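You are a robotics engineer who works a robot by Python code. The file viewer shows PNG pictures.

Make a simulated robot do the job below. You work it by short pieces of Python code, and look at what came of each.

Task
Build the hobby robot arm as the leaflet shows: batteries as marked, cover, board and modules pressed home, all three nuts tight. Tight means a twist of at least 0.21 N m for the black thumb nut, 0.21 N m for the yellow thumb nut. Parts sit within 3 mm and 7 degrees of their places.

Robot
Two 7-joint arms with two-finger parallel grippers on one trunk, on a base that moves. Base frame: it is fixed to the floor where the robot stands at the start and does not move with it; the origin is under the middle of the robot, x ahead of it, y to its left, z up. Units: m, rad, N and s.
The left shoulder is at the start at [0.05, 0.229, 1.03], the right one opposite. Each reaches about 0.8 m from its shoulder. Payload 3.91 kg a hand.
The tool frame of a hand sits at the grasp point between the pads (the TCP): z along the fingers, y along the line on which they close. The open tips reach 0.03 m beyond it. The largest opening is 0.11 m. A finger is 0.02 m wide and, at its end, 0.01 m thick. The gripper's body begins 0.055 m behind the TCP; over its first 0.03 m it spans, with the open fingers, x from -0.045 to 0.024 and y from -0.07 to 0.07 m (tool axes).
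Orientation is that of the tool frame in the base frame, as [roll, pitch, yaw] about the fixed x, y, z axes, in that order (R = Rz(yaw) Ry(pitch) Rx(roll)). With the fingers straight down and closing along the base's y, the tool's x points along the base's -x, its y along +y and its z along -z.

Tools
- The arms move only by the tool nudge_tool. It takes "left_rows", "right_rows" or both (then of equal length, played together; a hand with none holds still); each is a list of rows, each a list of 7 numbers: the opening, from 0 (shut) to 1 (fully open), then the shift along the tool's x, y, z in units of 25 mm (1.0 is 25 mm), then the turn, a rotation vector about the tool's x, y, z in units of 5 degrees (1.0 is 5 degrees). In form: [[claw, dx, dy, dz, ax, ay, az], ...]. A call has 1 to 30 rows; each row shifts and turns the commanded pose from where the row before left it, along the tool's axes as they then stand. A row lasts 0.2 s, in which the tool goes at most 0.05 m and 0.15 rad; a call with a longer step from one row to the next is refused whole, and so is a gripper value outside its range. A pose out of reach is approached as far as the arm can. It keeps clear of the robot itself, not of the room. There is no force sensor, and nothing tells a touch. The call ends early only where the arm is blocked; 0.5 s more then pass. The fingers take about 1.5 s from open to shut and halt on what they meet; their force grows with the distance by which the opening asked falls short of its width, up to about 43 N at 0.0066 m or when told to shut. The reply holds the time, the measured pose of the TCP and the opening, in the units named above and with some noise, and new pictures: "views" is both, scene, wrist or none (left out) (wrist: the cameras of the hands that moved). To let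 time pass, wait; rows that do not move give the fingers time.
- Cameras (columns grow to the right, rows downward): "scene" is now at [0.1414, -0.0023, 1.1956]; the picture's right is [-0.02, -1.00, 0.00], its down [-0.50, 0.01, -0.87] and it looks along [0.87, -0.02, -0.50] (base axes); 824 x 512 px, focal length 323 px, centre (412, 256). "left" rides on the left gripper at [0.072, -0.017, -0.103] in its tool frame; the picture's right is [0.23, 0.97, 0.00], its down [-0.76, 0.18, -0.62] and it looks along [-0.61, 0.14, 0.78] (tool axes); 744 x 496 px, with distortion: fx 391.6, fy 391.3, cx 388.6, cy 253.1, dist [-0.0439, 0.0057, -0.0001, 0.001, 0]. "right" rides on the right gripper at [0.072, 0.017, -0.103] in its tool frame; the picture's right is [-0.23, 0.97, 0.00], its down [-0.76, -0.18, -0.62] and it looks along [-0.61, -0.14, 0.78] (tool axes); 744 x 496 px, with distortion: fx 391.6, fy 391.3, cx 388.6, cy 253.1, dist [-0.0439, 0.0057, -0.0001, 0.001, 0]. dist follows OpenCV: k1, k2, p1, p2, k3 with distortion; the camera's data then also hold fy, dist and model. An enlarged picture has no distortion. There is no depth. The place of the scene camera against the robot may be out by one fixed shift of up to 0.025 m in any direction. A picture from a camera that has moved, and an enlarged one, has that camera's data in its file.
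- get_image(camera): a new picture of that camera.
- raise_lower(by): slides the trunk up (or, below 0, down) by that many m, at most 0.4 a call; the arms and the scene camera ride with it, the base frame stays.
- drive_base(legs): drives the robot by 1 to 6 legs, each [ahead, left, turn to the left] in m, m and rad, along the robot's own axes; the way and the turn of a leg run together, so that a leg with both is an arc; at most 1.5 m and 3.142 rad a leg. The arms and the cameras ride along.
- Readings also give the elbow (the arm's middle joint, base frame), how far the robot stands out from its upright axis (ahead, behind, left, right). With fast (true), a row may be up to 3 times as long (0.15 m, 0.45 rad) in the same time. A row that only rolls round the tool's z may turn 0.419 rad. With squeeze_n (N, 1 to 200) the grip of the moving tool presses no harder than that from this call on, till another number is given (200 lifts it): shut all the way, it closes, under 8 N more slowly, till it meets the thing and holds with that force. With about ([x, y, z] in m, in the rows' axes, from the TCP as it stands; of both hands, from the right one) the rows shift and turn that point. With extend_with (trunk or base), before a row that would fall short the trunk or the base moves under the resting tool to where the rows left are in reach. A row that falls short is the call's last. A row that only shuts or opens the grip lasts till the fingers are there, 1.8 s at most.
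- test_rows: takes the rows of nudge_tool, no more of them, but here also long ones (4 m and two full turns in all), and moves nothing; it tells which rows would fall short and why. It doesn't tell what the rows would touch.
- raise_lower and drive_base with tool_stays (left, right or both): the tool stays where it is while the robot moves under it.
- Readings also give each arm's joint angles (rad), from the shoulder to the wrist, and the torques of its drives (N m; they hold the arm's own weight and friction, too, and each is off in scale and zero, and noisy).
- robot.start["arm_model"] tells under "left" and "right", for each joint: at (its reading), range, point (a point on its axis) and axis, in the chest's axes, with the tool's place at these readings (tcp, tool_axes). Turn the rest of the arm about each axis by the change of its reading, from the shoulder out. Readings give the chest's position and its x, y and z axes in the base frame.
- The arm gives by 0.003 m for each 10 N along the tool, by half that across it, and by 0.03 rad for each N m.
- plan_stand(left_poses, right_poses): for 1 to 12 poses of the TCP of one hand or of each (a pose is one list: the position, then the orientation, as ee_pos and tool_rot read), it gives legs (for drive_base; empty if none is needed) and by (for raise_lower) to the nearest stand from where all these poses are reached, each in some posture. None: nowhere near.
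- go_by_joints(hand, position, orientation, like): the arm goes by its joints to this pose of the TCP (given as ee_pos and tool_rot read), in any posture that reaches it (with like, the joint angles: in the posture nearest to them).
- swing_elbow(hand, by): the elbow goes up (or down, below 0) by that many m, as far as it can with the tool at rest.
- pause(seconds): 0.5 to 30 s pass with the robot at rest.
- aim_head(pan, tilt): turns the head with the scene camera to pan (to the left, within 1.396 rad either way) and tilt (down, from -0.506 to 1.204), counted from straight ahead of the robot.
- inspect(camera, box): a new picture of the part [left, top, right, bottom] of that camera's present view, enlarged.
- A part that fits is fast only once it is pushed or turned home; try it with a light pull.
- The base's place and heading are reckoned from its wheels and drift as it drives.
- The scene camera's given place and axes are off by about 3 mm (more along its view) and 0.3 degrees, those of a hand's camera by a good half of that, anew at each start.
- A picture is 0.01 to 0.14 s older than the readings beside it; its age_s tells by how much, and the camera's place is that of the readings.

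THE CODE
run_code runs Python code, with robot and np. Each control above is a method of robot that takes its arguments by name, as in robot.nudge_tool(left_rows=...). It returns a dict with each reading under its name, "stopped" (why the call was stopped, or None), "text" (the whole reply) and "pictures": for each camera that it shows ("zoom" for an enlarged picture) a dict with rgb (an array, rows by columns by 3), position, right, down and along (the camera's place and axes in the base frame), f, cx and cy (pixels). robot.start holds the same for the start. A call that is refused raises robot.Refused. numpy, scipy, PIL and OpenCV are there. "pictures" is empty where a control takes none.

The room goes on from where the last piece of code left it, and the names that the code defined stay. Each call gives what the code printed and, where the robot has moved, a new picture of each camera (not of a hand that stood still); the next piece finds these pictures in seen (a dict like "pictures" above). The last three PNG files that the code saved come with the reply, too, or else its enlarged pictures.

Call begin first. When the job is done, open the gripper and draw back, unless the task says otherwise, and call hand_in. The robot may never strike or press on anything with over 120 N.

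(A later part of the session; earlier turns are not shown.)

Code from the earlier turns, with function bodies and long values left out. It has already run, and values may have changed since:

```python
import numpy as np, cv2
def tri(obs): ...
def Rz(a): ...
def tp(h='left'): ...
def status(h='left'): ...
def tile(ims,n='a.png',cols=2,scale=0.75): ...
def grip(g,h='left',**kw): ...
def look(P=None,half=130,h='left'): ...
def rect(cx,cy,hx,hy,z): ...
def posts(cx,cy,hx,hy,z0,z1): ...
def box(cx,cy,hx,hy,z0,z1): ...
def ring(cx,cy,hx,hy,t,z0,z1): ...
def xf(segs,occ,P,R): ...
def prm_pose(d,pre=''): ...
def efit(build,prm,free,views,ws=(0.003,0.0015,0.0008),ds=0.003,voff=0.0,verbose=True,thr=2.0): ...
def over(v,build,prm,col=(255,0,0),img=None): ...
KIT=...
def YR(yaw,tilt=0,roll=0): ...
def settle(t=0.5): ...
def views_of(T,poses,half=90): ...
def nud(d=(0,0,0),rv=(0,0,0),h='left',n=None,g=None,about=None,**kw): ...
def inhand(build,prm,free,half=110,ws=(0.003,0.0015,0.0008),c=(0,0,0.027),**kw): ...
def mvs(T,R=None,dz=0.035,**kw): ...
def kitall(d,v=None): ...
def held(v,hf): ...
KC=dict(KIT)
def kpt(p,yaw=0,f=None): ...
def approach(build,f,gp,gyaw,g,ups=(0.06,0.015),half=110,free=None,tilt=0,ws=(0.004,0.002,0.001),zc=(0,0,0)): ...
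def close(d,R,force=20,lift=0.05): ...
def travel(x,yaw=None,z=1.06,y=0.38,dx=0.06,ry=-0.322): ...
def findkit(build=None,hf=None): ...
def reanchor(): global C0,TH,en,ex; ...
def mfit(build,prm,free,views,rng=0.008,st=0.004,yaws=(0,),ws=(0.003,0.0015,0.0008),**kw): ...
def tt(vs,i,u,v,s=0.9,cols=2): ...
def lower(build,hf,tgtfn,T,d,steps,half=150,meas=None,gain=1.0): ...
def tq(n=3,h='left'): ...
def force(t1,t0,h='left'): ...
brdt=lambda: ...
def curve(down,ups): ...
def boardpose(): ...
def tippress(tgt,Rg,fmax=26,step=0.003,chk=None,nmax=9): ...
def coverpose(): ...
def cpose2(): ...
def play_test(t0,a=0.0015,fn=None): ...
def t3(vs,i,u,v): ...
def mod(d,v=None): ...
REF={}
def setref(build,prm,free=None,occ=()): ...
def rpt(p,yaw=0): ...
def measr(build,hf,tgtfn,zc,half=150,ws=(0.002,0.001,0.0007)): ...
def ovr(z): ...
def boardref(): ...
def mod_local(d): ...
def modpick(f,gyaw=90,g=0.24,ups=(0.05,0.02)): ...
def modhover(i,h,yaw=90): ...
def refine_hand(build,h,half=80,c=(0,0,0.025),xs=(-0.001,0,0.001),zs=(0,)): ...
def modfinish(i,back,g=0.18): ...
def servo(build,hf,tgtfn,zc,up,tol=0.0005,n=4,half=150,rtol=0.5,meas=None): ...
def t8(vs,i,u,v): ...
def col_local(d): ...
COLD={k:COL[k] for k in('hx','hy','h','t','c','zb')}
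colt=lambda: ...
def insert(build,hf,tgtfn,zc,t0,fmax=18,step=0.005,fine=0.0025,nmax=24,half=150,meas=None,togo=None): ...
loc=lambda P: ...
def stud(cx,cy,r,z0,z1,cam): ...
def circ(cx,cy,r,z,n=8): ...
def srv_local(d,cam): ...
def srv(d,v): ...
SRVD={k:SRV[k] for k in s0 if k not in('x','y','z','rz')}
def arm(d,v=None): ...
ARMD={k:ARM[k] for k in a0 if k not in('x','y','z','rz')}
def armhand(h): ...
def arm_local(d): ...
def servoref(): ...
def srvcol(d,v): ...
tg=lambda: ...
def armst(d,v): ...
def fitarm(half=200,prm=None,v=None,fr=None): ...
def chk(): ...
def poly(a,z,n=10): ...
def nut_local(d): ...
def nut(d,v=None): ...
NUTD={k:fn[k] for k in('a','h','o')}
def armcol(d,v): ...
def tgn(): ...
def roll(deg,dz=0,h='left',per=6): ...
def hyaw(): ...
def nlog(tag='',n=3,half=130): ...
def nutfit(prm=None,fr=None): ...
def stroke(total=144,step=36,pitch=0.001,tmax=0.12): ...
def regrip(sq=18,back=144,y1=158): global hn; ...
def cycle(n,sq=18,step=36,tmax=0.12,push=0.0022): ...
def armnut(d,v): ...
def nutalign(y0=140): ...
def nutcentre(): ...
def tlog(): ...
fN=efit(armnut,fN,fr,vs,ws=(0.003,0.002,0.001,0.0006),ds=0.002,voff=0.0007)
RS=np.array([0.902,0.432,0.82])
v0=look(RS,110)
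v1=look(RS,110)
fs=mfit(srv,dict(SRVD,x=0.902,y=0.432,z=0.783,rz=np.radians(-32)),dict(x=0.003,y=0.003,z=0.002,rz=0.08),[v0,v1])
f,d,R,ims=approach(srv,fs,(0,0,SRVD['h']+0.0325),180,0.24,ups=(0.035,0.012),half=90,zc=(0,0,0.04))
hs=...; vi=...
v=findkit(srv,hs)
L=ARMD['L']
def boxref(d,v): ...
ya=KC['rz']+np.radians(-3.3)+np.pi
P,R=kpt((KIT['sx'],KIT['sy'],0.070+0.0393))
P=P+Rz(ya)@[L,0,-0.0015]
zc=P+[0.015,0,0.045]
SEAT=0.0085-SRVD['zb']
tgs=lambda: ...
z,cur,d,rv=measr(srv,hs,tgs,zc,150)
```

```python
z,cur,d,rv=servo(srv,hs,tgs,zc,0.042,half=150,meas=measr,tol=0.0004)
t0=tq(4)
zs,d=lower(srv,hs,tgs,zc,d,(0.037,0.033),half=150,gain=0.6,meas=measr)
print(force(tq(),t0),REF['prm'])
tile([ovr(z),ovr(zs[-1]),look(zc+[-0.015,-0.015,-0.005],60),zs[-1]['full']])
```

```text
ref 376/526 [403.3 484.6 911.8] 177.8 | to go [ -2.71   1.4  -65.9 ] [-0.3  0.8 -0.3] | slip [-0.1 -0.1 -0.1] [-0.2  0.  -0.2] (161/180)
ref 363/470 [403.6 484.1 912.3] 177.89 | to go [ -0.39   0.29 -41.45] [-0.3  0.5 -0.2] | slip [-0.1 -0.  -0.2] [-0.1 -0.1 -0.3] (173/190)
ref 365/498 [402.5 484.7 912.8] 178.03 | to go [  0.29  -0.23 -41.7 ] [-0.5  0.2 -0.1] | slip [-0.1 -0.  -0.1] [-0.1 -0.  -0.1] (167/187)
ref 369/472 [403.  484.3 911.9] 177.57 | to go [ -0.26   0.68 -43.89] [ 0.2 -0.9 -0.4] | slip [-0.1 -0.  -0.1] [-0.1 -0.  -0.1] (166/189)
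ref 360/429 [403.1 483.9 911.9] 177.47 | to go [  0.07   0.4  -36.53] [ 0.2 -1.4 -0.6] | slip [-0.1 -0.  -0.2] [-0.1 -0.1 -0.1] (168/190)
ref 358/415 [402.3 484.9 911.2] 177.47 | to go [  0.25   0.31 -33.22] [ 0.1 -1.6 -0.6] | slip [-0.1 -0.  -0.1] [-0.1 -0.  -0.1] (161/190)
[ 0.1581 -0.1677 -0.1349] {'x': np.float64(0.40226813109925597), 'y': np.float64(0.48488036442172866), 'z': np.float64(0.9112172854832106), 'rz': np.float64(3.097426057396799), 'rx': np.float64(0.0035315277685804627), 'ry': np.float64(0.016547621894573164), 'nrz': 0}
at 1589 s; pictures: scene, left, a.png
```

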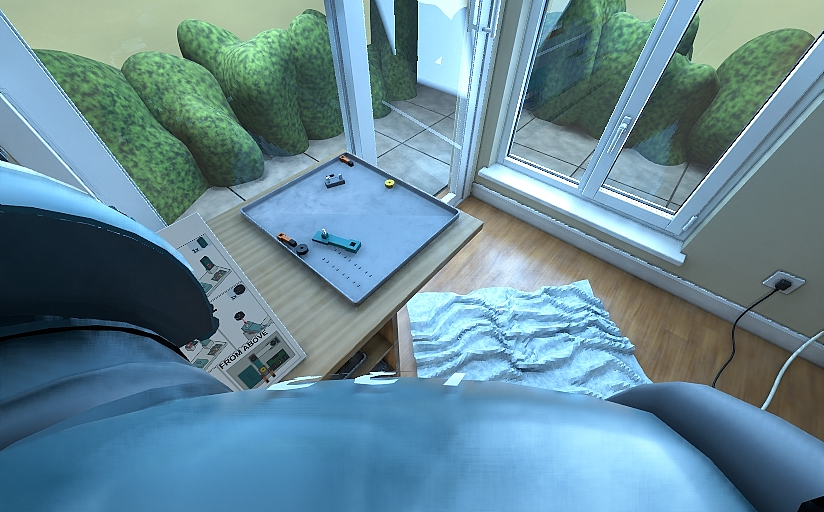

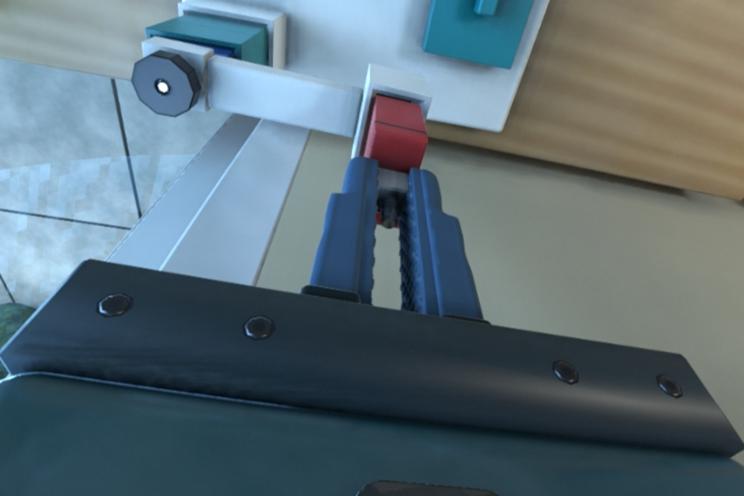

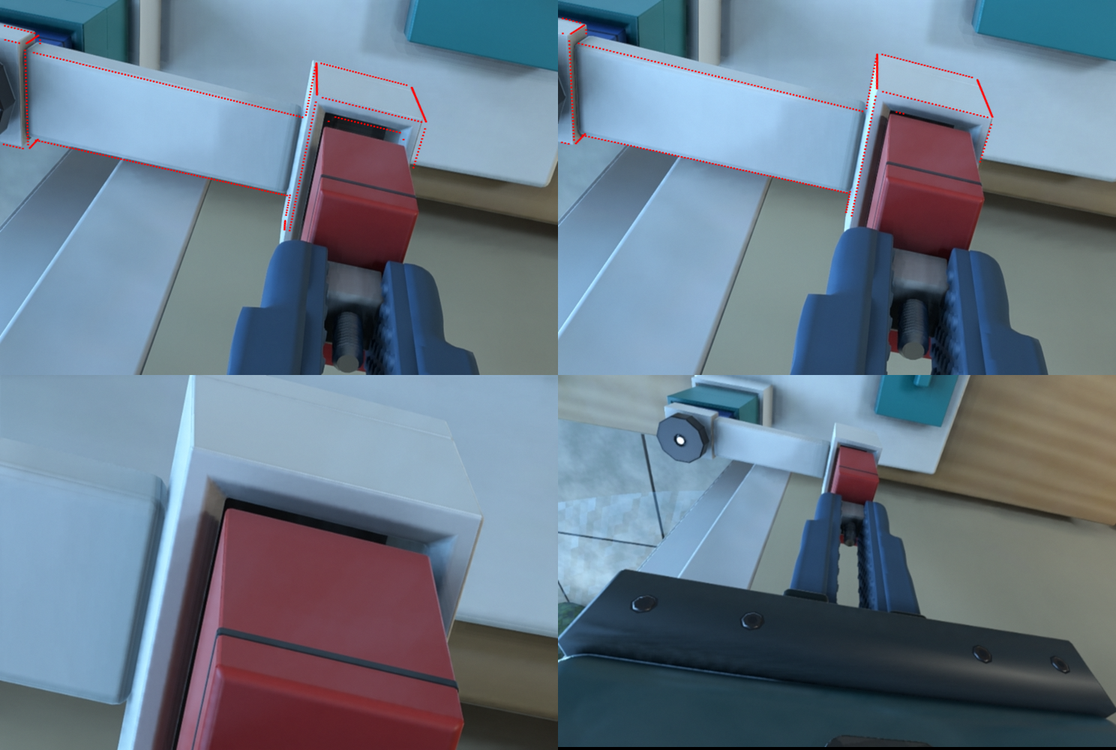

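```python
REF['free']=dict(x=0.002,y=0.002,z=0.001,rz=0.01,ry=0.003,rx=0.002)
nud((0,0,0.003));cur=held(zs[-1],hs);nud((0,0,0),(0,-1.4,-0.5),about=cur[0]+[0,0,0.003]+tp()-zs[-1]['pose'][0]-[0,0,0.003]);nud((0,0,-0.002));settle()
z,cur,d,rv=measr(srv,hs,tgs,zc,150)
zs,d=lower(srv,hs,tgs,zc,d,(0.032,),half=150,gain=0.6,meas=measr);t0=tq(3)
z,tot,F=insert(srv,hs,tgs,zc,t0,fmax=7,half=150,togo=-d[2],meas=measr,step=0.004,fine=0.002)
tile([ovr(zs[-1]),ovr(z),look(zc+[-0.015,-0.015,-0.005],60),z['full']])
```

```text
ref 361/438 [403.6 484.9 910.4] 177.48 | to go [ -0.33   1.03 -35.58] [-0.1 -0.1  0.2] | slip [-0.  -0.  -0.1] [-0.1  0.   0. ] (164/190)
ref 332/451 [403.5 484.5 910.4] 177.65 | to go [ -0.09  -0.56 -31.61] [-0.1  0.1  0.4] | slip [-0.1  0.1 -0. ] [-0.2 -0.  -0. ] (162/190)
pushed 4.0 F [-0.2  0.2 -0.8] ref 346/428 [403.6 485.8 911.4] 177.47 | to go [  0.37   0.06 -27.38] [-0.1  0.3  0.2] | slip [ 0.3  0.1 -0. ] [-0.2  0.3 -0.1] (131/164)
pushed 8.0 F [-0.5  0.5  0.1] ref 343/416 [403.4 485.6 911.8] 177.52 | to go [  0.36  -0.08 -23.15] [-0.2  0.4  0.3] | slip [-0.1 -0.  -0. ] [-0.1 -0.  -0.2] (108/134)
pushed 12.0 F [0.2 0.1 0.5] ref 338/407 [402.7 485.2 911.5] 177.59 | to go [  0.24  -0.2  -18.67] [-0.1  0.5  0.3] | slip [-0.2 -0.   0. ] [-0.1 -0.  -0.1] (102/126)
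pushed 16.0 F [0.2 0.2 0.1] ref 342/394 [403.  486.  912.4] 177.66 | to go [  0.22  -0.26 -14.37] [-0.2  0.6  0.4] | slip [-0.3 -0.1  0.2] [-0.2 -0.  -0.1] (92/118)
pushed 20.0 F [-0.1  0.1  0.4] ref 335/387 [403.3 484.6 911.7] 177.7 | to go [  0.14  -0.34 -10.33] [-0.2  0.6  0.4] | slip [-0.4 -0.2  0.3] [-0.2 -0.   0.1] (87/110)
pushed 24.0 F [0.7 0.3 0.5] ref 346/395 [402.4 484.1 911.5] 177.74 | to go [ 0.05 -0.52 -6.04] [-0.2  0.7  0.4] | slip [-0.3 -0.2  0.3] [-0.1 -0.   0.1] (78/102)
pushed 28.0 F [-0.6  0.8  2.6] ref 339/400 [402.9 483.4 911.3] 177.97 | to go [ 0.1  -0.56 -3.45] [-0.4  0.6  0.5] | slip [-0.3 -0.2  0.3] [-0.1 -0.   0.1] (73/94)
pushed 30.0 F [-1.1  1.3  4.9] ref 325/418 [402.2 483.7 912.1] 178.25 | to go [ 0.13 -0.96 -2.79] [-0.6  0.6  0.7] | slip [-0.3 -0.2  0.3] [-0.1  0.   0.1] (76/96)
pushed 32.0 F [-1.6 -0.4  6.9] ref 314/416 [402.2 483.1 912. ] 178.12 | to go [ 0.21 -0.99 -2.51] [-0.5  0.6  0.7] | slip [-0.3 -0.2  0.3] [-0.1 -0.   0.1] (71/94)
pushed 34.0 F [-2.  -0.3  9.7] ref 321/416 [401.8 482.9 911.2] 178.35 | to go [ 0.29 -1.45 -1.71] [-0.6  0.6  0.8] | slip [-0.3 -0.3  0.3] [-0.1  0.   0.2] (70/90)
at 1609 s; pictures: scene, left, a.png
```

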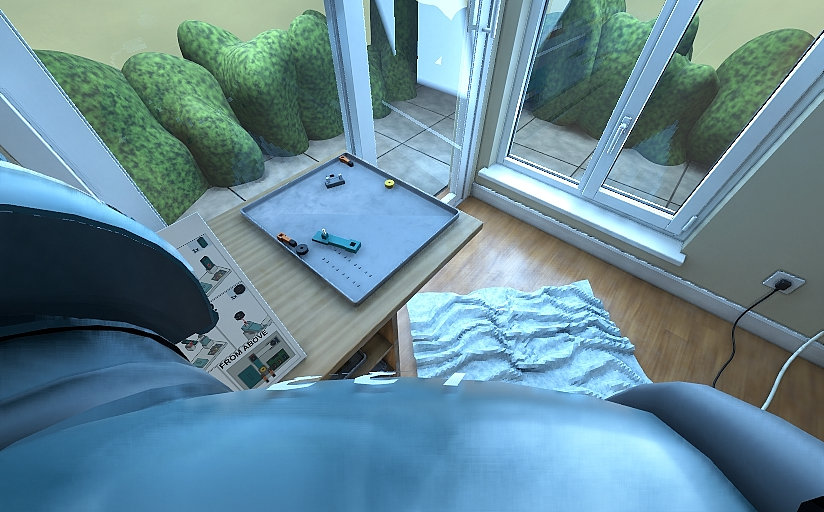

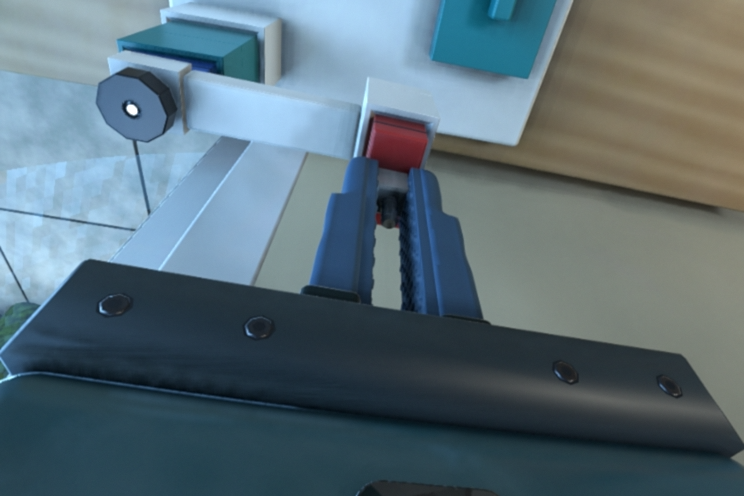

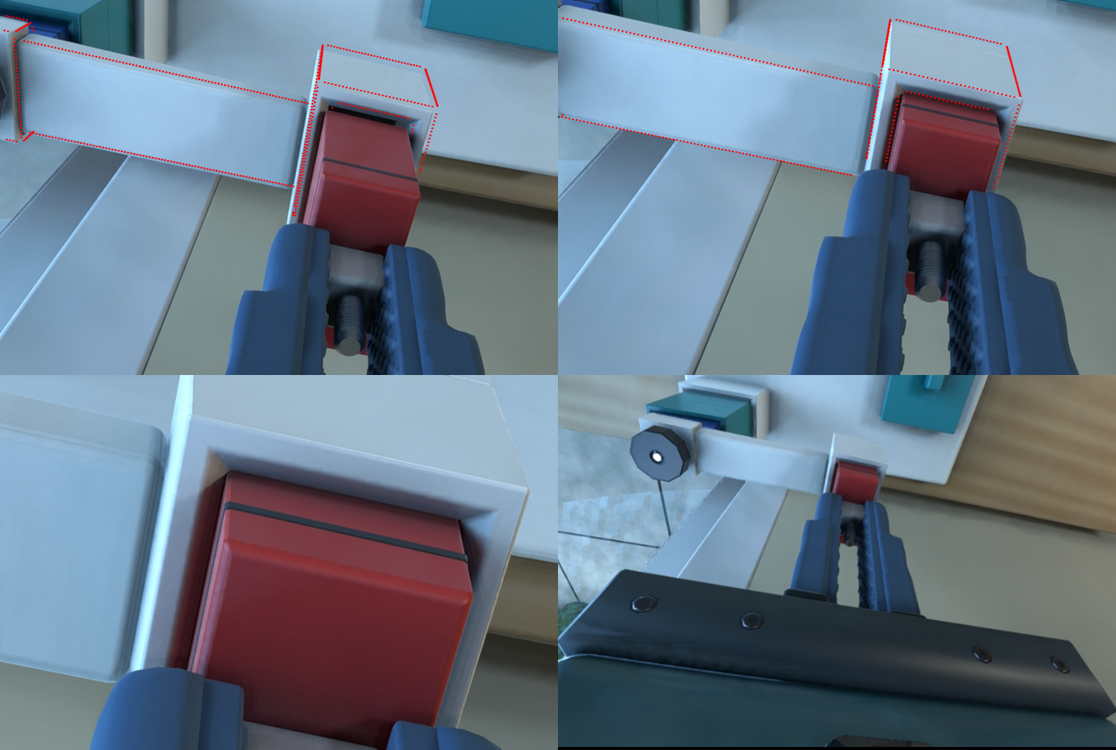

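```python
nud((0,0,0.004));print(force(tq(2),t0));grip(0.24);nud((0,0,0.04),n=3);settle()
print(COLD)
def redref(d,v):
    P,R=prm_pose(d);cam=R.T@(v['position']-P)
    a,b=arm_local(ARMD);b=b+[box(0,0,0.013,0.013,0.02,0.032),box(0,0,0.0195,0.0098,-0.02,0.0045)];a,b=xf(a,b,np.array([-L,0,0]),np.eye(3))
    Ps=np.array([d['sx'],d['sy'],d['sz']]);Rs=Rz(np.pi/2+d['srz'])
    c,e=xf(*srv_local(SRVD,Rs.T@(cam-Ps)),Ps,Rs)
    return xf(a+c,b+e,P,R)
grip(0.8)
vs=views_of(zc+[0.02,0,0.0],[((0.42,0.47,1.04),YR(90)),((0.41,0.445,1.025),YR(90)),((0.37,0.46,1.035),YR(55))],half=190)
fR=efit(redref,dict(REF['prm'],sx=0,sy=0,sz=0.0087,srz=0),dict(x=0.002,y=0.002,z=0.002,rz=0.02,ry=0.02,rx=0.01,sx=0.0003,sy=0.0003,sz=0.002,srz=0.01),vs,ws=(0.003,0.002,0.001,0.0006),ds=0.002,voff=0.0007)
print('red stands out',fR['sz']+SRVD['h']-ARMD['bh'])
tile([over(w,redref,fR) for w in fR['_views']])
```

```text
[-1.0314  0.5662  4.0918]
{'hx': np.float64(0.024120509271019695), 'hy': np.float64(0.014248703074652602), 'h': np.float64(0.100739151831233), 't': np.float64(0.004137210221254722), 'c': np.float64(0.0018656992761651296), 'zb': np.float64(0.004783515071277999)}
fit 969/1126 med 0.12 | x=401.92(0.40) y=482.90(0.41) z=910.35(0.45) rz=178.29(0.07) ry=1.32(0.10) rx=0.55(0.14) sx=-0.10(0.07) sy=-0.04(0.13) sz=9.79(0.21) srz=0.09(0.20)
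red stands out 0.013163694237672594
at 1618 s; pictures: scene, left, a.png
```

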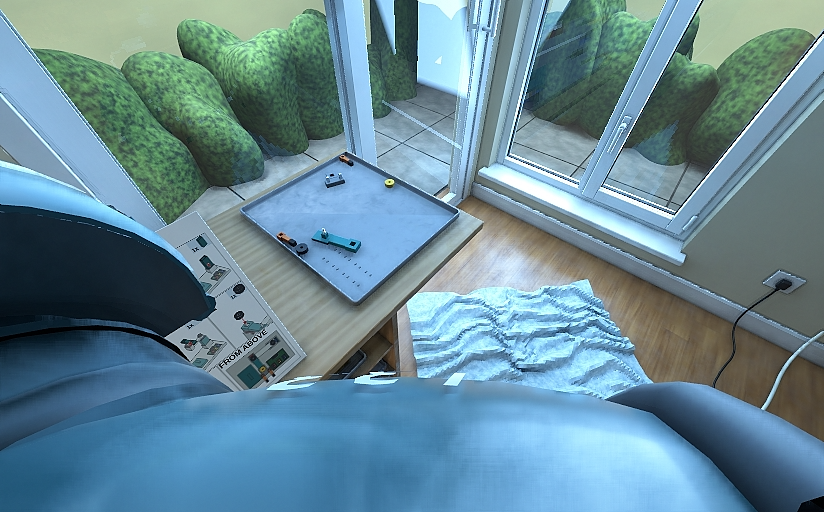

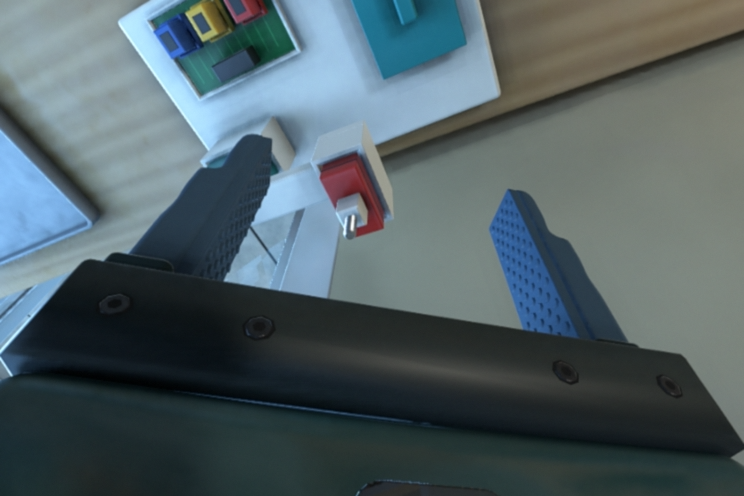

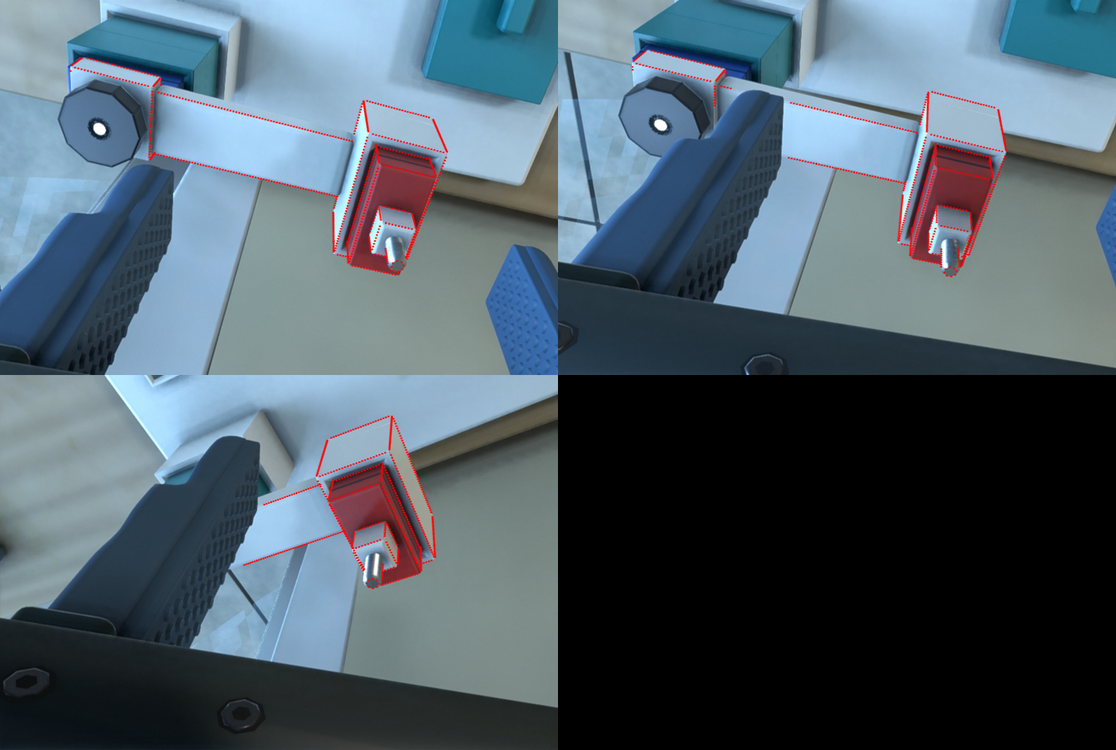

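```python
KC['extra']=KC['extra']+[box(KIT['sx']-0.1038,KIT['sy']+0.004,0.012,0.022,0.10,0.185)]
mvs((0.45,0.42,1.06),YR(90));grip(0.6);v=findkit();reanchor()
def relkit(p):
    P,R=prm_pose(KC);return R.T@(prm_pose(p)[0]-P),p['rz']-KC['rz']
travel(0.80,yaw=90,z=1.08,y=0.40)
FA=np.array([0.815,0.217,0.795])
mvs((0.84,0.27,1.0),YR(90));
vs=views_of(FA,[((0.815,0.235,0.92),YR(90)),((0.80,0.22,0.885),YR(30)),((0.80,0.22,0.885),YR(-15)),((0.815,0.21,0.885),YR(-70))],half=170)
status();tile(vs,scale=0.9)
```

```text
fit 206/255 med 0.14 | x=423.98(0.05) y=433.82(0.08) z=803.06(0.15) rz=0.84(0.04)
robot at [ 0.4237 -0.3265  0.    ] 0.20143150447328773
travel q [0.396, 2.142, -1.049, 1.395, 2.248, -1.175, 0.644]
drive None dt 2.6 [ 0.7973 -0.3213  0.    ] 0.20543150447328773
left T [0.8153 0.2099 0.885 ] yaw 289.75 z [-0.0031  0.001  -1.    ] open 0.0654 q [0.251, 2.072, -1.456, 2.121, 1.484, -0.356, -1.274] clear (array([0.318, 0.215, 0.222]), array([0.715, 0.184, 1.356])) chest 1.2283
at 1638 s; pictures: scene, right, left, a.png
```

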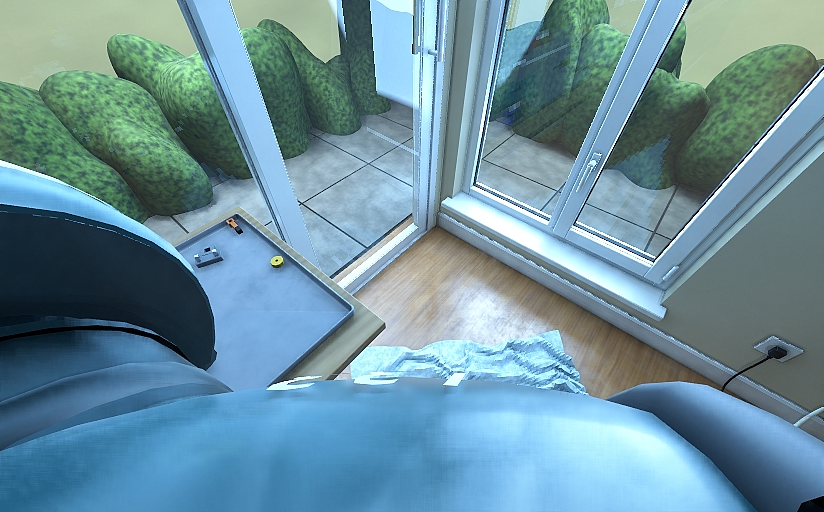

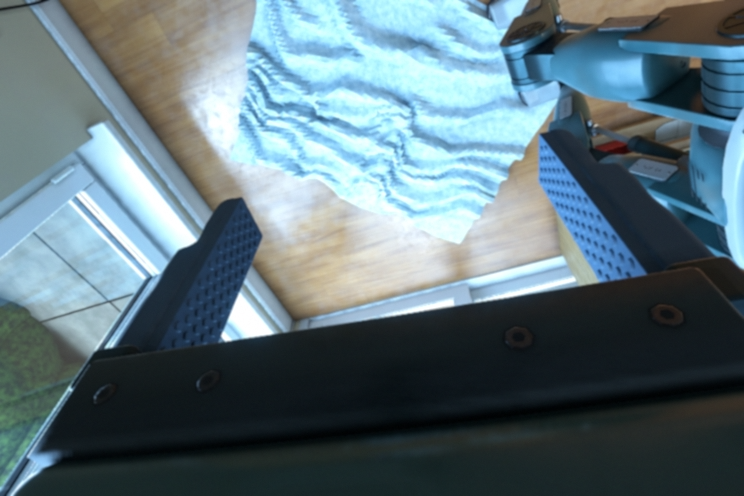

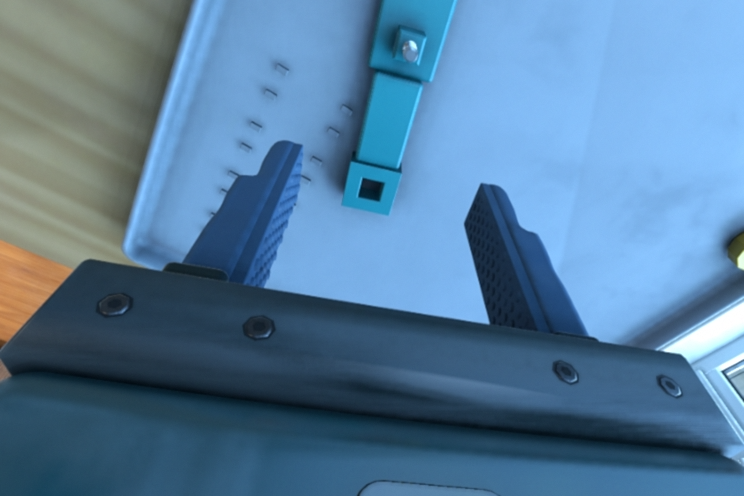

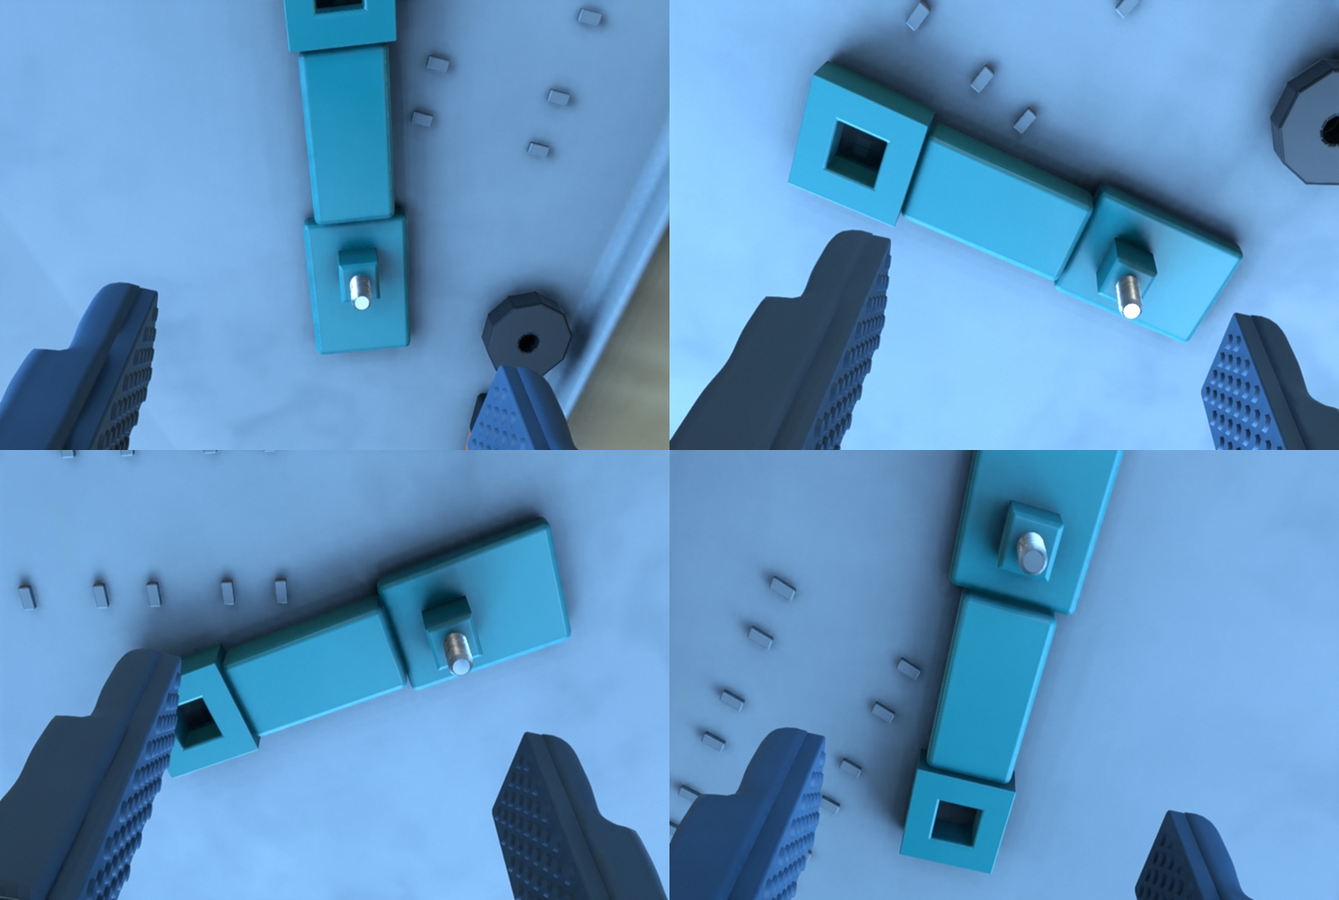

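```python
pts=dict(
 stud=[tt(vs,0,362,302),tt(vs,1,1131,310),tt(vs,2,461,666),tt(vs,3,1034,558)],
 hubA=[tt(vs,1,789,181),tt(vs,2,171,777),tt(vs,3,992,873)],
 hubB=[tt(vs,1,813,73),tt(vs,3,900,853)],
 hubC=[tt(vs,0,288,52),tt(vs,1,895,226),tt(vs,2,258,748),tt(vs,3,1016,784)],
 hubD=[tt(vs,0,396,43),tt(vs,1,928,125),tt(vs,2,217,661),tt(vs,3,917,766)],
 padA=[tt(vs,0,318,352),tt(vs,1,1186,340),tt(vs,2,569,634)],
 padB=[tt(vs,0,408,346),tt(vs,1,1240,254),tt(vs,2,547,524)],
 padC=[tt(vs,0,306,228),tt(vs,1,1056,288),tt(vs,2,414,687),tt(vs,3,1074,613)],
 beamA=[tt(vs,0,317,222),tt(vs,1,1055,280),tt(vs,2,404,684),tt(vs,3,1054,620)],
 beamB=[tt(vs,0,392,218),tt(vs,1,1089,207),tt(vs,2,378,610),tt(vs,3,962,599)],
 boss=[tt(vs,1,1097,288),tt(vs,2,439,659)])
X={k:tri(o) for k,o in pts.items()}
hc=(X['hubA'][0]+X['hubB'][0]+X['hubC'][0]+X['hubD'][0])/4;an=np.arctan2(*(X['stud'][0]-hc)[1::-1]);print(hc,np.degrees(an))
for k in X: print(k,((Rz(-an)@(X[k][0]-[hc[0],hc[1],0.7845]))*1000).round(1),X[k][1])
```

```text
[0.8251 0.1764 0.7967] 108.7538867002837
stud [74.7  0.  34.1] [0.0009, 0.0001, 0.0004, 0.0006]
hubA [-14.1 -13.9  12.5] [0.0005, 0.0004, 0.0003]
hubB [-14.   13.8  12.5] [0.0001, 0.0001]
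hubC [ 13.9 -14.   11.2] [0.0006, 0.0003, 0.0009, 0.0011]
hubD [14.2 14.1 12.9] [0.0005, 0.0003, 0.0005, 0.0002]
padA [103.8 -15.1   5.2] [0.0004, 0.0002, 0.0002]
padB [103.2  15.4   7.1] [0.0003, 0.0004, 0.0005]
padC [ 60.8 -14.9   6.8] [0.0007, 0.0002, 0.0004, 0.001]
beamA [ 58.7 -11.   10.2] [0.0007, 0.0004, 0.0001, 0.0003]
beamB [58.5 11.6 12. ] [0.0002, 0.0004, 0.0004, 0.0001]
boss [69.6 -6.5 13.9] [0.0005, 0.0005]
at 1638 s; pictures: none, as the robot has not moved
```

```python
def fore_local(d,cam):
    """origin: centre of the hub's underside; +x to the stud"""
    segs=rect(0,0,d['a'],d['a'],d['ah'])+rect(0,0,d['a'],d['a'],0.0003)+posts(0,0,d['a'],d['a'],0,d['ah'])+rect(0,0,d['o'],d['o'],d['ah'])
    occ=ring(0,0,d['a'],d['a'],d['a']-d['o'],0,d['ah'])
    x0=d['a'];x1=d['p0']
    for s in(-1,1): segs.append((np.array([x0+0.002,s*d['w'],d['wh']]),np.array([x1-0.002,s*d['w'],d['wh']])))
    occ.append(box((x0+x1)/2,0,(x1-x0)/2,d['w'],0,d['wh']))
    cx=(d['p0']+d['p1'])/2;hx=(d['p1']-d['p0'])/2
    segs+=rect(cx,0,hx,d['pw'],d['ph'])+rect(cx,0,hx,d['pw'],0.0006)[:3];occ.append(box(cx,0,hx,d['pw'],0,d['ph']))
    segs+=rect(d['L'],0,d['b'],d['b'],d['bh'])+posts(d['L'],0,d['b'],d['b'],d['ph']+0.001,d['bh']);occ+=[box(d['L'],0,d['b'],d['b'],0.002,d['bh']),box(d['L'],0,d['b']-0.0015,d['b']-0.0015,0.002,d['bh']+0.0012)]
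    a,b=stud(d['L'],0,SRVD['r'],d['bh']+0.003,d['th'],cam)
    return segs+a+circ(d['L'],0,SRVD['rt'],d['th']),occ+b
def fore(d,v):
    P,R=prm_pose(d);return xf(*fore_local(d,R.T@(v['position']-P)),P,R)
F0=dict(a=0.0139,ah=0.013,o=0.0062,w=0.0117,wh=0.011,p0=0.06,p1=0.1038,pw=0.0155,ph=0.0065,L=0.0747,b=0.006,bh=0.018,th=0.0341)
fr={k:0.001 for k in F0};fr.update(x=0.002,y=0.002,z=0.002,rz=0.02,ah=0.0003,a=0.0003,b=0.0003,bh=0.002)
ff=efit(fore,dict(F0,x=hc[0],y=hc[1],z=0.7842,rz=an),fr,vs,ws=(0.002,0.001,0.0006),ds=0.002,voff=0.0007)
FORD={k:ff[k] for k in F0}
tile([over(w,fore,ff) for w in ff['_views']],scale=0.9)
```

```text
fit 828/945 med 0.11 | a=13.86(0.07) ah=13.06(0.23) o=6.15(0.08) w=11.51(0.06) wh=10.88(0.25) p0=61.00(0.26) p1=103.57(0.42) pw=15.40(0.07) ph=6.24(0.27) L=74.85(0.30) b=5.86(0.06) bh=19.54(0.38) th=34.38(0.40) x=825.03(0.41) y=176.18(0.37) z=784.62(0.86) rz=108.46(0.06)
at 1638 s; pictures: a.png
```

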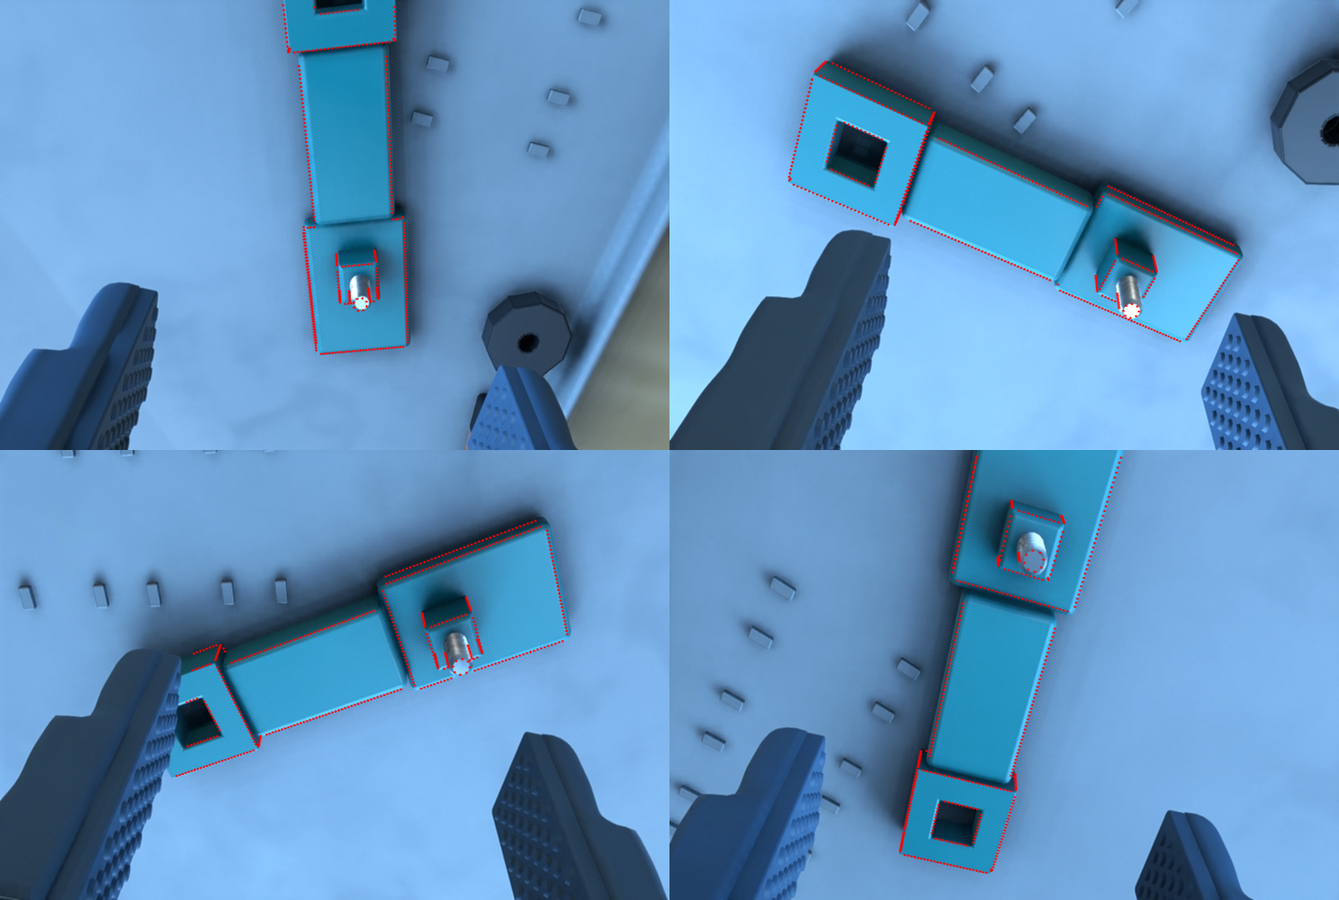

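```python
f0={k:v for k,v in ff.items() if not k.startswith('_')}
f,d,R,ims=approach(fore,f0,(0.001,0,0.034),180,0.32,ups=(0.035,0.014),half=120,zc=(0.015,0,0.01))
print(d);status();assert np.linalg.norm(d[:2])<0.003
close(d,R,force=200,lift=0.06)
hf_,vi=inhand(fore,dict(FORD,x=0.001,y=0,z=-0.034,rz=-np.pi),dict(x=0.0015,y=0.0005,z=0.0015,rz=0.02,rx=0.01,ry=0.02),half=170,ws=(0.002,0.001,0.0006),c=(0.028,0,0.025),ds=0.0015)
status();tile(ims+[over(vi,fore,hf_),look()])
```

```text
fit 79/81 med 0.08 | x=824.98(0.16) y=175.53(0.26) z=784.24(0.61) rz=108.37(0.23)
fit 71/79 med 0.10 | x=824.70(0.17) y=175.41(0.29) z=784.80(0.58) rz=108.58(0.30)
[-0.0003 -0.0001 -0.0131]
left T [0.8254 0.1758 0.8317] yaw 288.03 z [ 0.0027 -0.0065 -1.    ] open 0.036 q [0.304, 1.885, -1.536, 2.11, 1.019, -0.394, -0.857] clear (array([0.275, 0.205, 0.235]), array([0.719, 0.205, 1.302])) chest 1.2283
opening 0.0263 0.0263 [0.825  0.1777 0.8779]
fit 109/137 med 0.11 | x=0.74(0.19) y=-0.14(0.14) z=-34.13(0.31) rz=-179.87(0.23) rx=-0.19(0.50) ry=-0.33(0.60)
left T [0.825  0.1777 0.8779] yaw 288.43 z [-0.0047 -0.0005 -1.    ] open 0.0263 q [0.295, 2.035, -1.475, 2.213, 1.187, -0.417, -0.988] clear (array([0.31 , 0.221, 0.233]), array([0.711, 0.188, 1.347])) chest 1.231
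at 1646 s; pictures: scene, left, a.png
```

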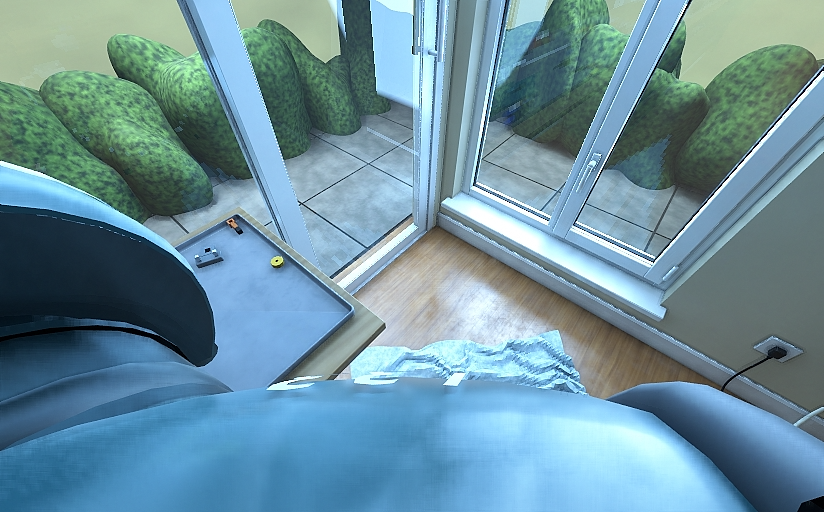

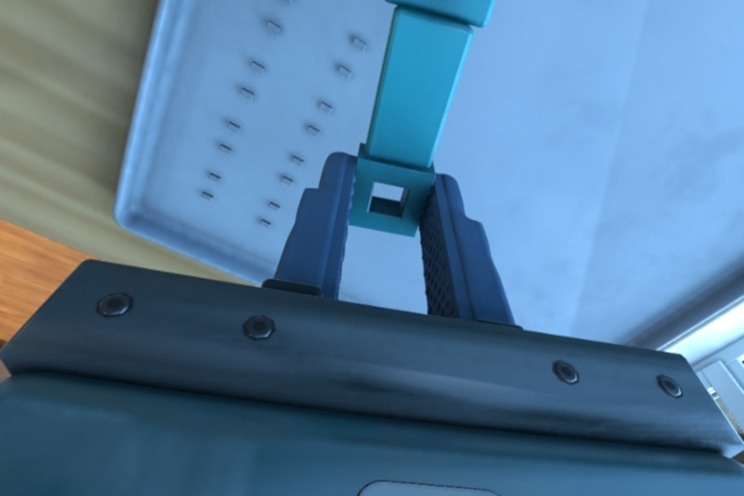

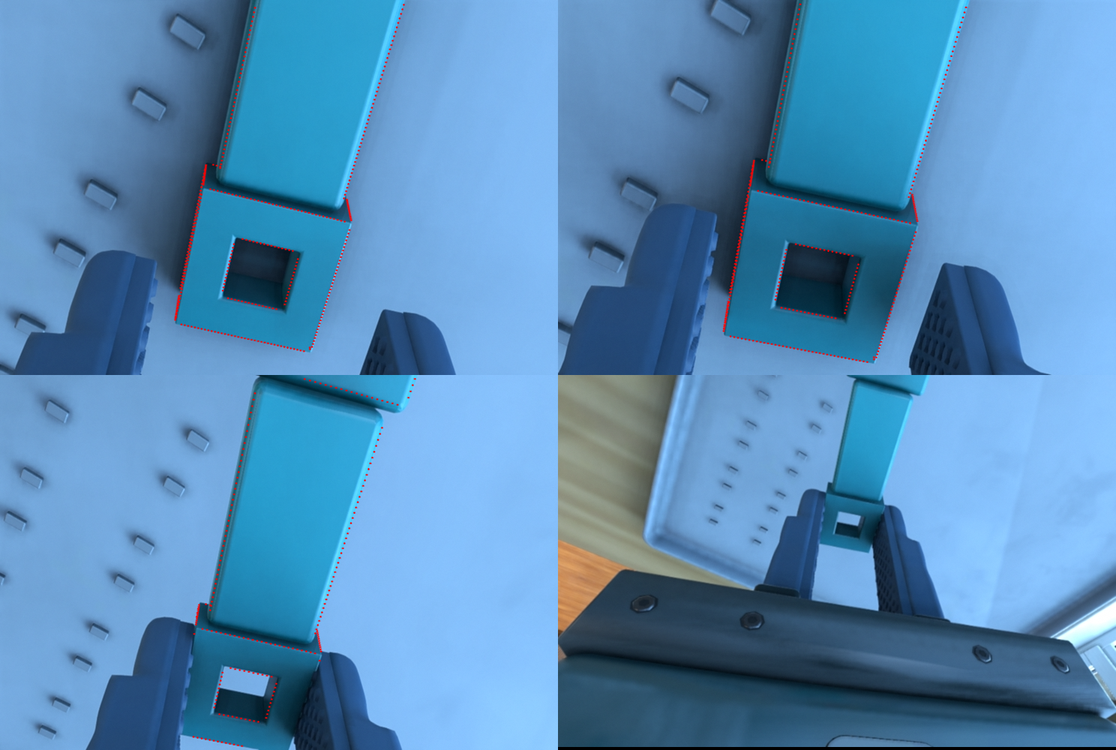

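```python
mvs((0.85,0.24,0.96),YR(-50));mvs((0.86,0.28,1.0),YR(20));mvs((0.86,0.30,1.02),YR(90));status()
travel(0.42,yaw=90,z=1.09,y=0.40)
v=findkit(fore,hf_);reanchor()
p={k:v_ for k,v_ in fR.items() if not k.startswith('_')}
p.update(x=0.4023,y=0.4824,z=0.910)
setref(redref,p,free=dict(x=0.002,y=0.002,z=0.001,rz=0.01,ry=0.003,rx=0.002))
tgf=lambda: rpt((REF['prm']['sx'],REF['prm']['sy'],REF['prm']['sz']+SRVD['h']),90)
P=tgf()[0];zc=P+[0.025,0,0.0]
mvs((P[0]+0.04,P[1]-0.02,1.07),YR(88));settle();za=measr(fore,hf_,tgf,zc,170)[0];ia=ovr(za)
mvs((P[0],P[1],1.05),YR(88));settle()
z,cur,d,rv=measr(fore,hf_,tgf,zc,170)
status()
tile([over(v,kitall,KC),ia,ovr(z),z['full']])
```

```text
left T [0.859  0.301  1.0179] yaw 90.18 z [ 0.0006  0.     -1.    ] open 0.0263 q [0.169, 2.33, -1.143, 1.885, 2.372, -0.702, 0.761] clear (array([0.37 , 0.318, 0.283]), array([0.73 , 0.142, 1.429])) chest 1.2306
travel q [0.34, 2.182, -1.028, 1.412, 2.299, -1.161, 0.635]
drive None dt 2.5 [ 0.4191 -0.3216  0.    ] 0.20443150447328773
fit 202/236 med 0.15 | x=421.51(0.06) y=431.43(0.07) z=803.78(0.15) rz=1.07(0.03)
robot at [ 0.4189 -0.3193  0.    ] 0.20101476792308193
ref 305/420 [403.2 483.9 910.3] 178.17 | to go [-41.48  20.1  -74.26] [-0.5 -1.6  0.2] | slip [-0.1 -0.1  0. ] [-0.2  0.   0.1] (188/202)
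ref 335/463 [403.4 483.4 910.7] 178.28 | to go [  1.83   2.28 -50.39] [-0.4 -1.2 -0.2] | slip [-0.1 -0.1 -0. ] [-0.2  0.   0.2] (181/213)
left T [0.4009 0.4811 1.0483] yaw 88.44 z [ 0.0006  0.002  -1.    ] open 0.0263 q [0.442, 1.932, -1.211, 0.899, 2.321, -1.26, 0.26] clear (array([0.251, 0.248, 0.275]), array([0.331, 0.198, 1.316])) chest 1.2301
at 1662 s; pictures: scene, right, left, a.png
```

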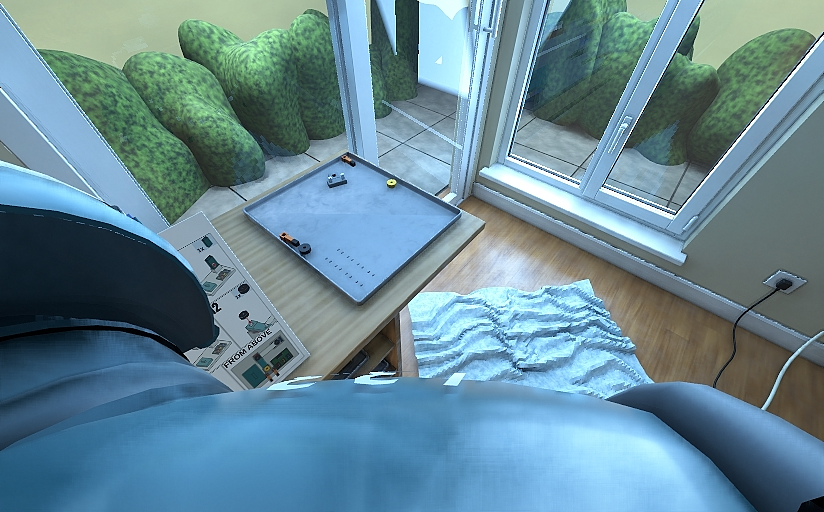

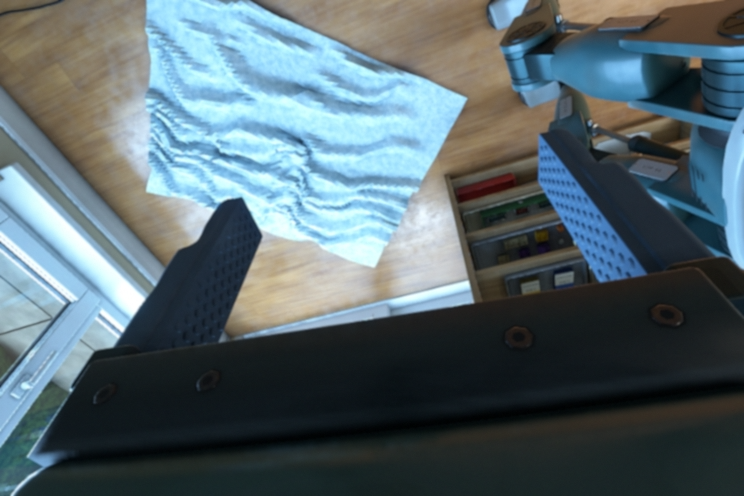

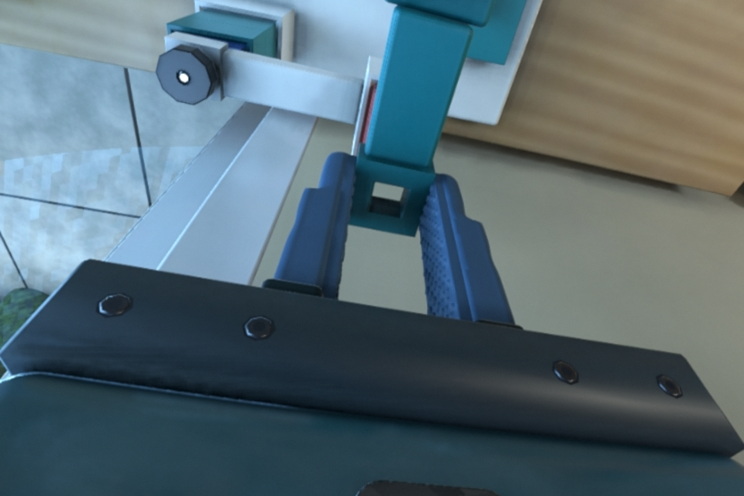

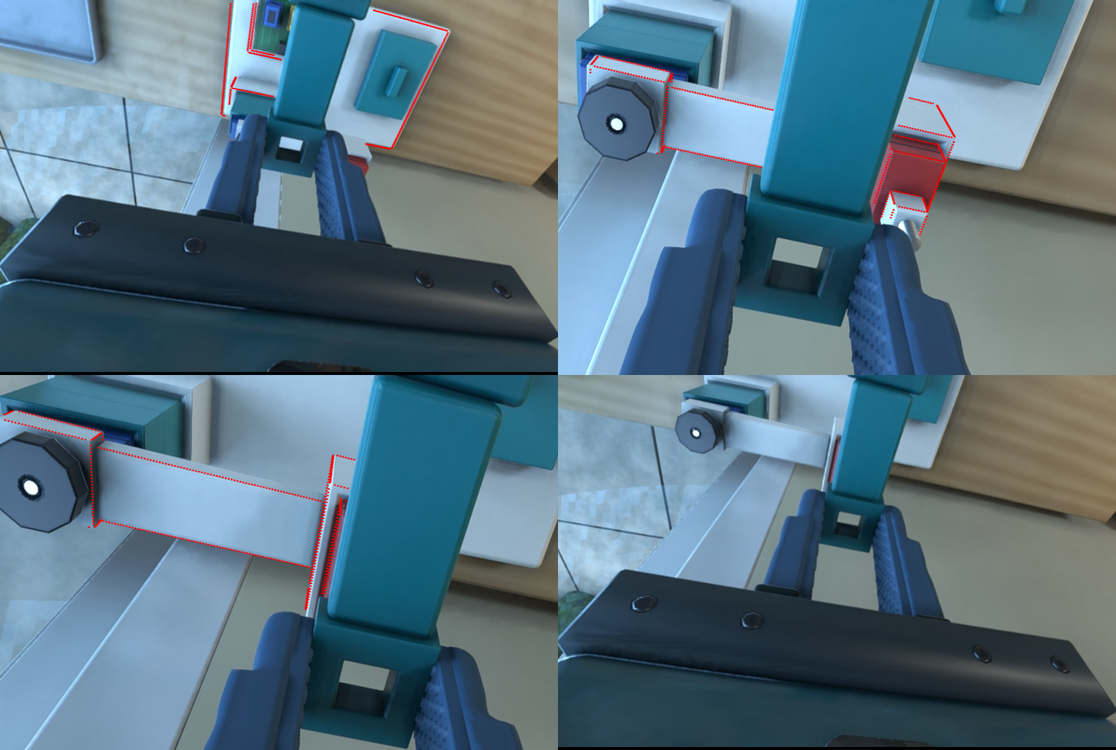

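```python
z,cur,d,rv=servo(fore,hf_,tgf,zc,0.034,half=170,meas=measr,tol=0.0005,rtol=0.7,n=3)
t0=tq(3)
zs,d=lower(fore,hf_,tgf,zc,d,(0.026,0.019,0.015),half=170,gain=0.6,meas=measr)
print(force(tq(),t0))
tile([ovr(z),ovr(zs[-1]),ovr(look(tgf()[0]+[0,0,0.025],60)),zs[-1]['full']])
```

```text
ref 360/463 [403.3 483.3 911.1] 178.33 | to go [  1.91   2.18 -49.96] [-0.5 -1.  -0.2] | slip [-0.1 -0.1  0. ] [-0.2  0.   0.2] (183/213)
ref 299/361 [403.4 483.1 911.4] 178.31 | to go [  0.29  -0.12 -34.28] [-0.   0.2 -0.1] | slip [-0.1 -0.1 -0. ] [-0.2 -0.1  0.2] (185/207)
ref 294/357 [402.6 483.  911.1] 178.47 | to go [  0.07  -0.49 -25.56] [-0.1  0.2  0. ] | slip [-0.1 -0.1  0. ] [-0.2  0.   0.1] (183/204)
ref 296/360 [403.2 483.6 911.5] 178.43 | to go [  0.01  -0.17 -19.05] [-0.1  0.2 -0.1] | slip [-0.  -0.1 -0. ] [-0.2  0.   0.1] (189/204)
ref 298/371 [403.3 482.8 910.8] 178.38 | to go [  0.19  -0.41 -15.31] [-0.1  0.3 -0.1] | slip [-0.  -0.1 -0. ] [-0.2  0.   0.2] (178/203)
[ 0.1598 -0.1258 -0.0941]
at 1670 s; pictures: scene, left, a.png
```

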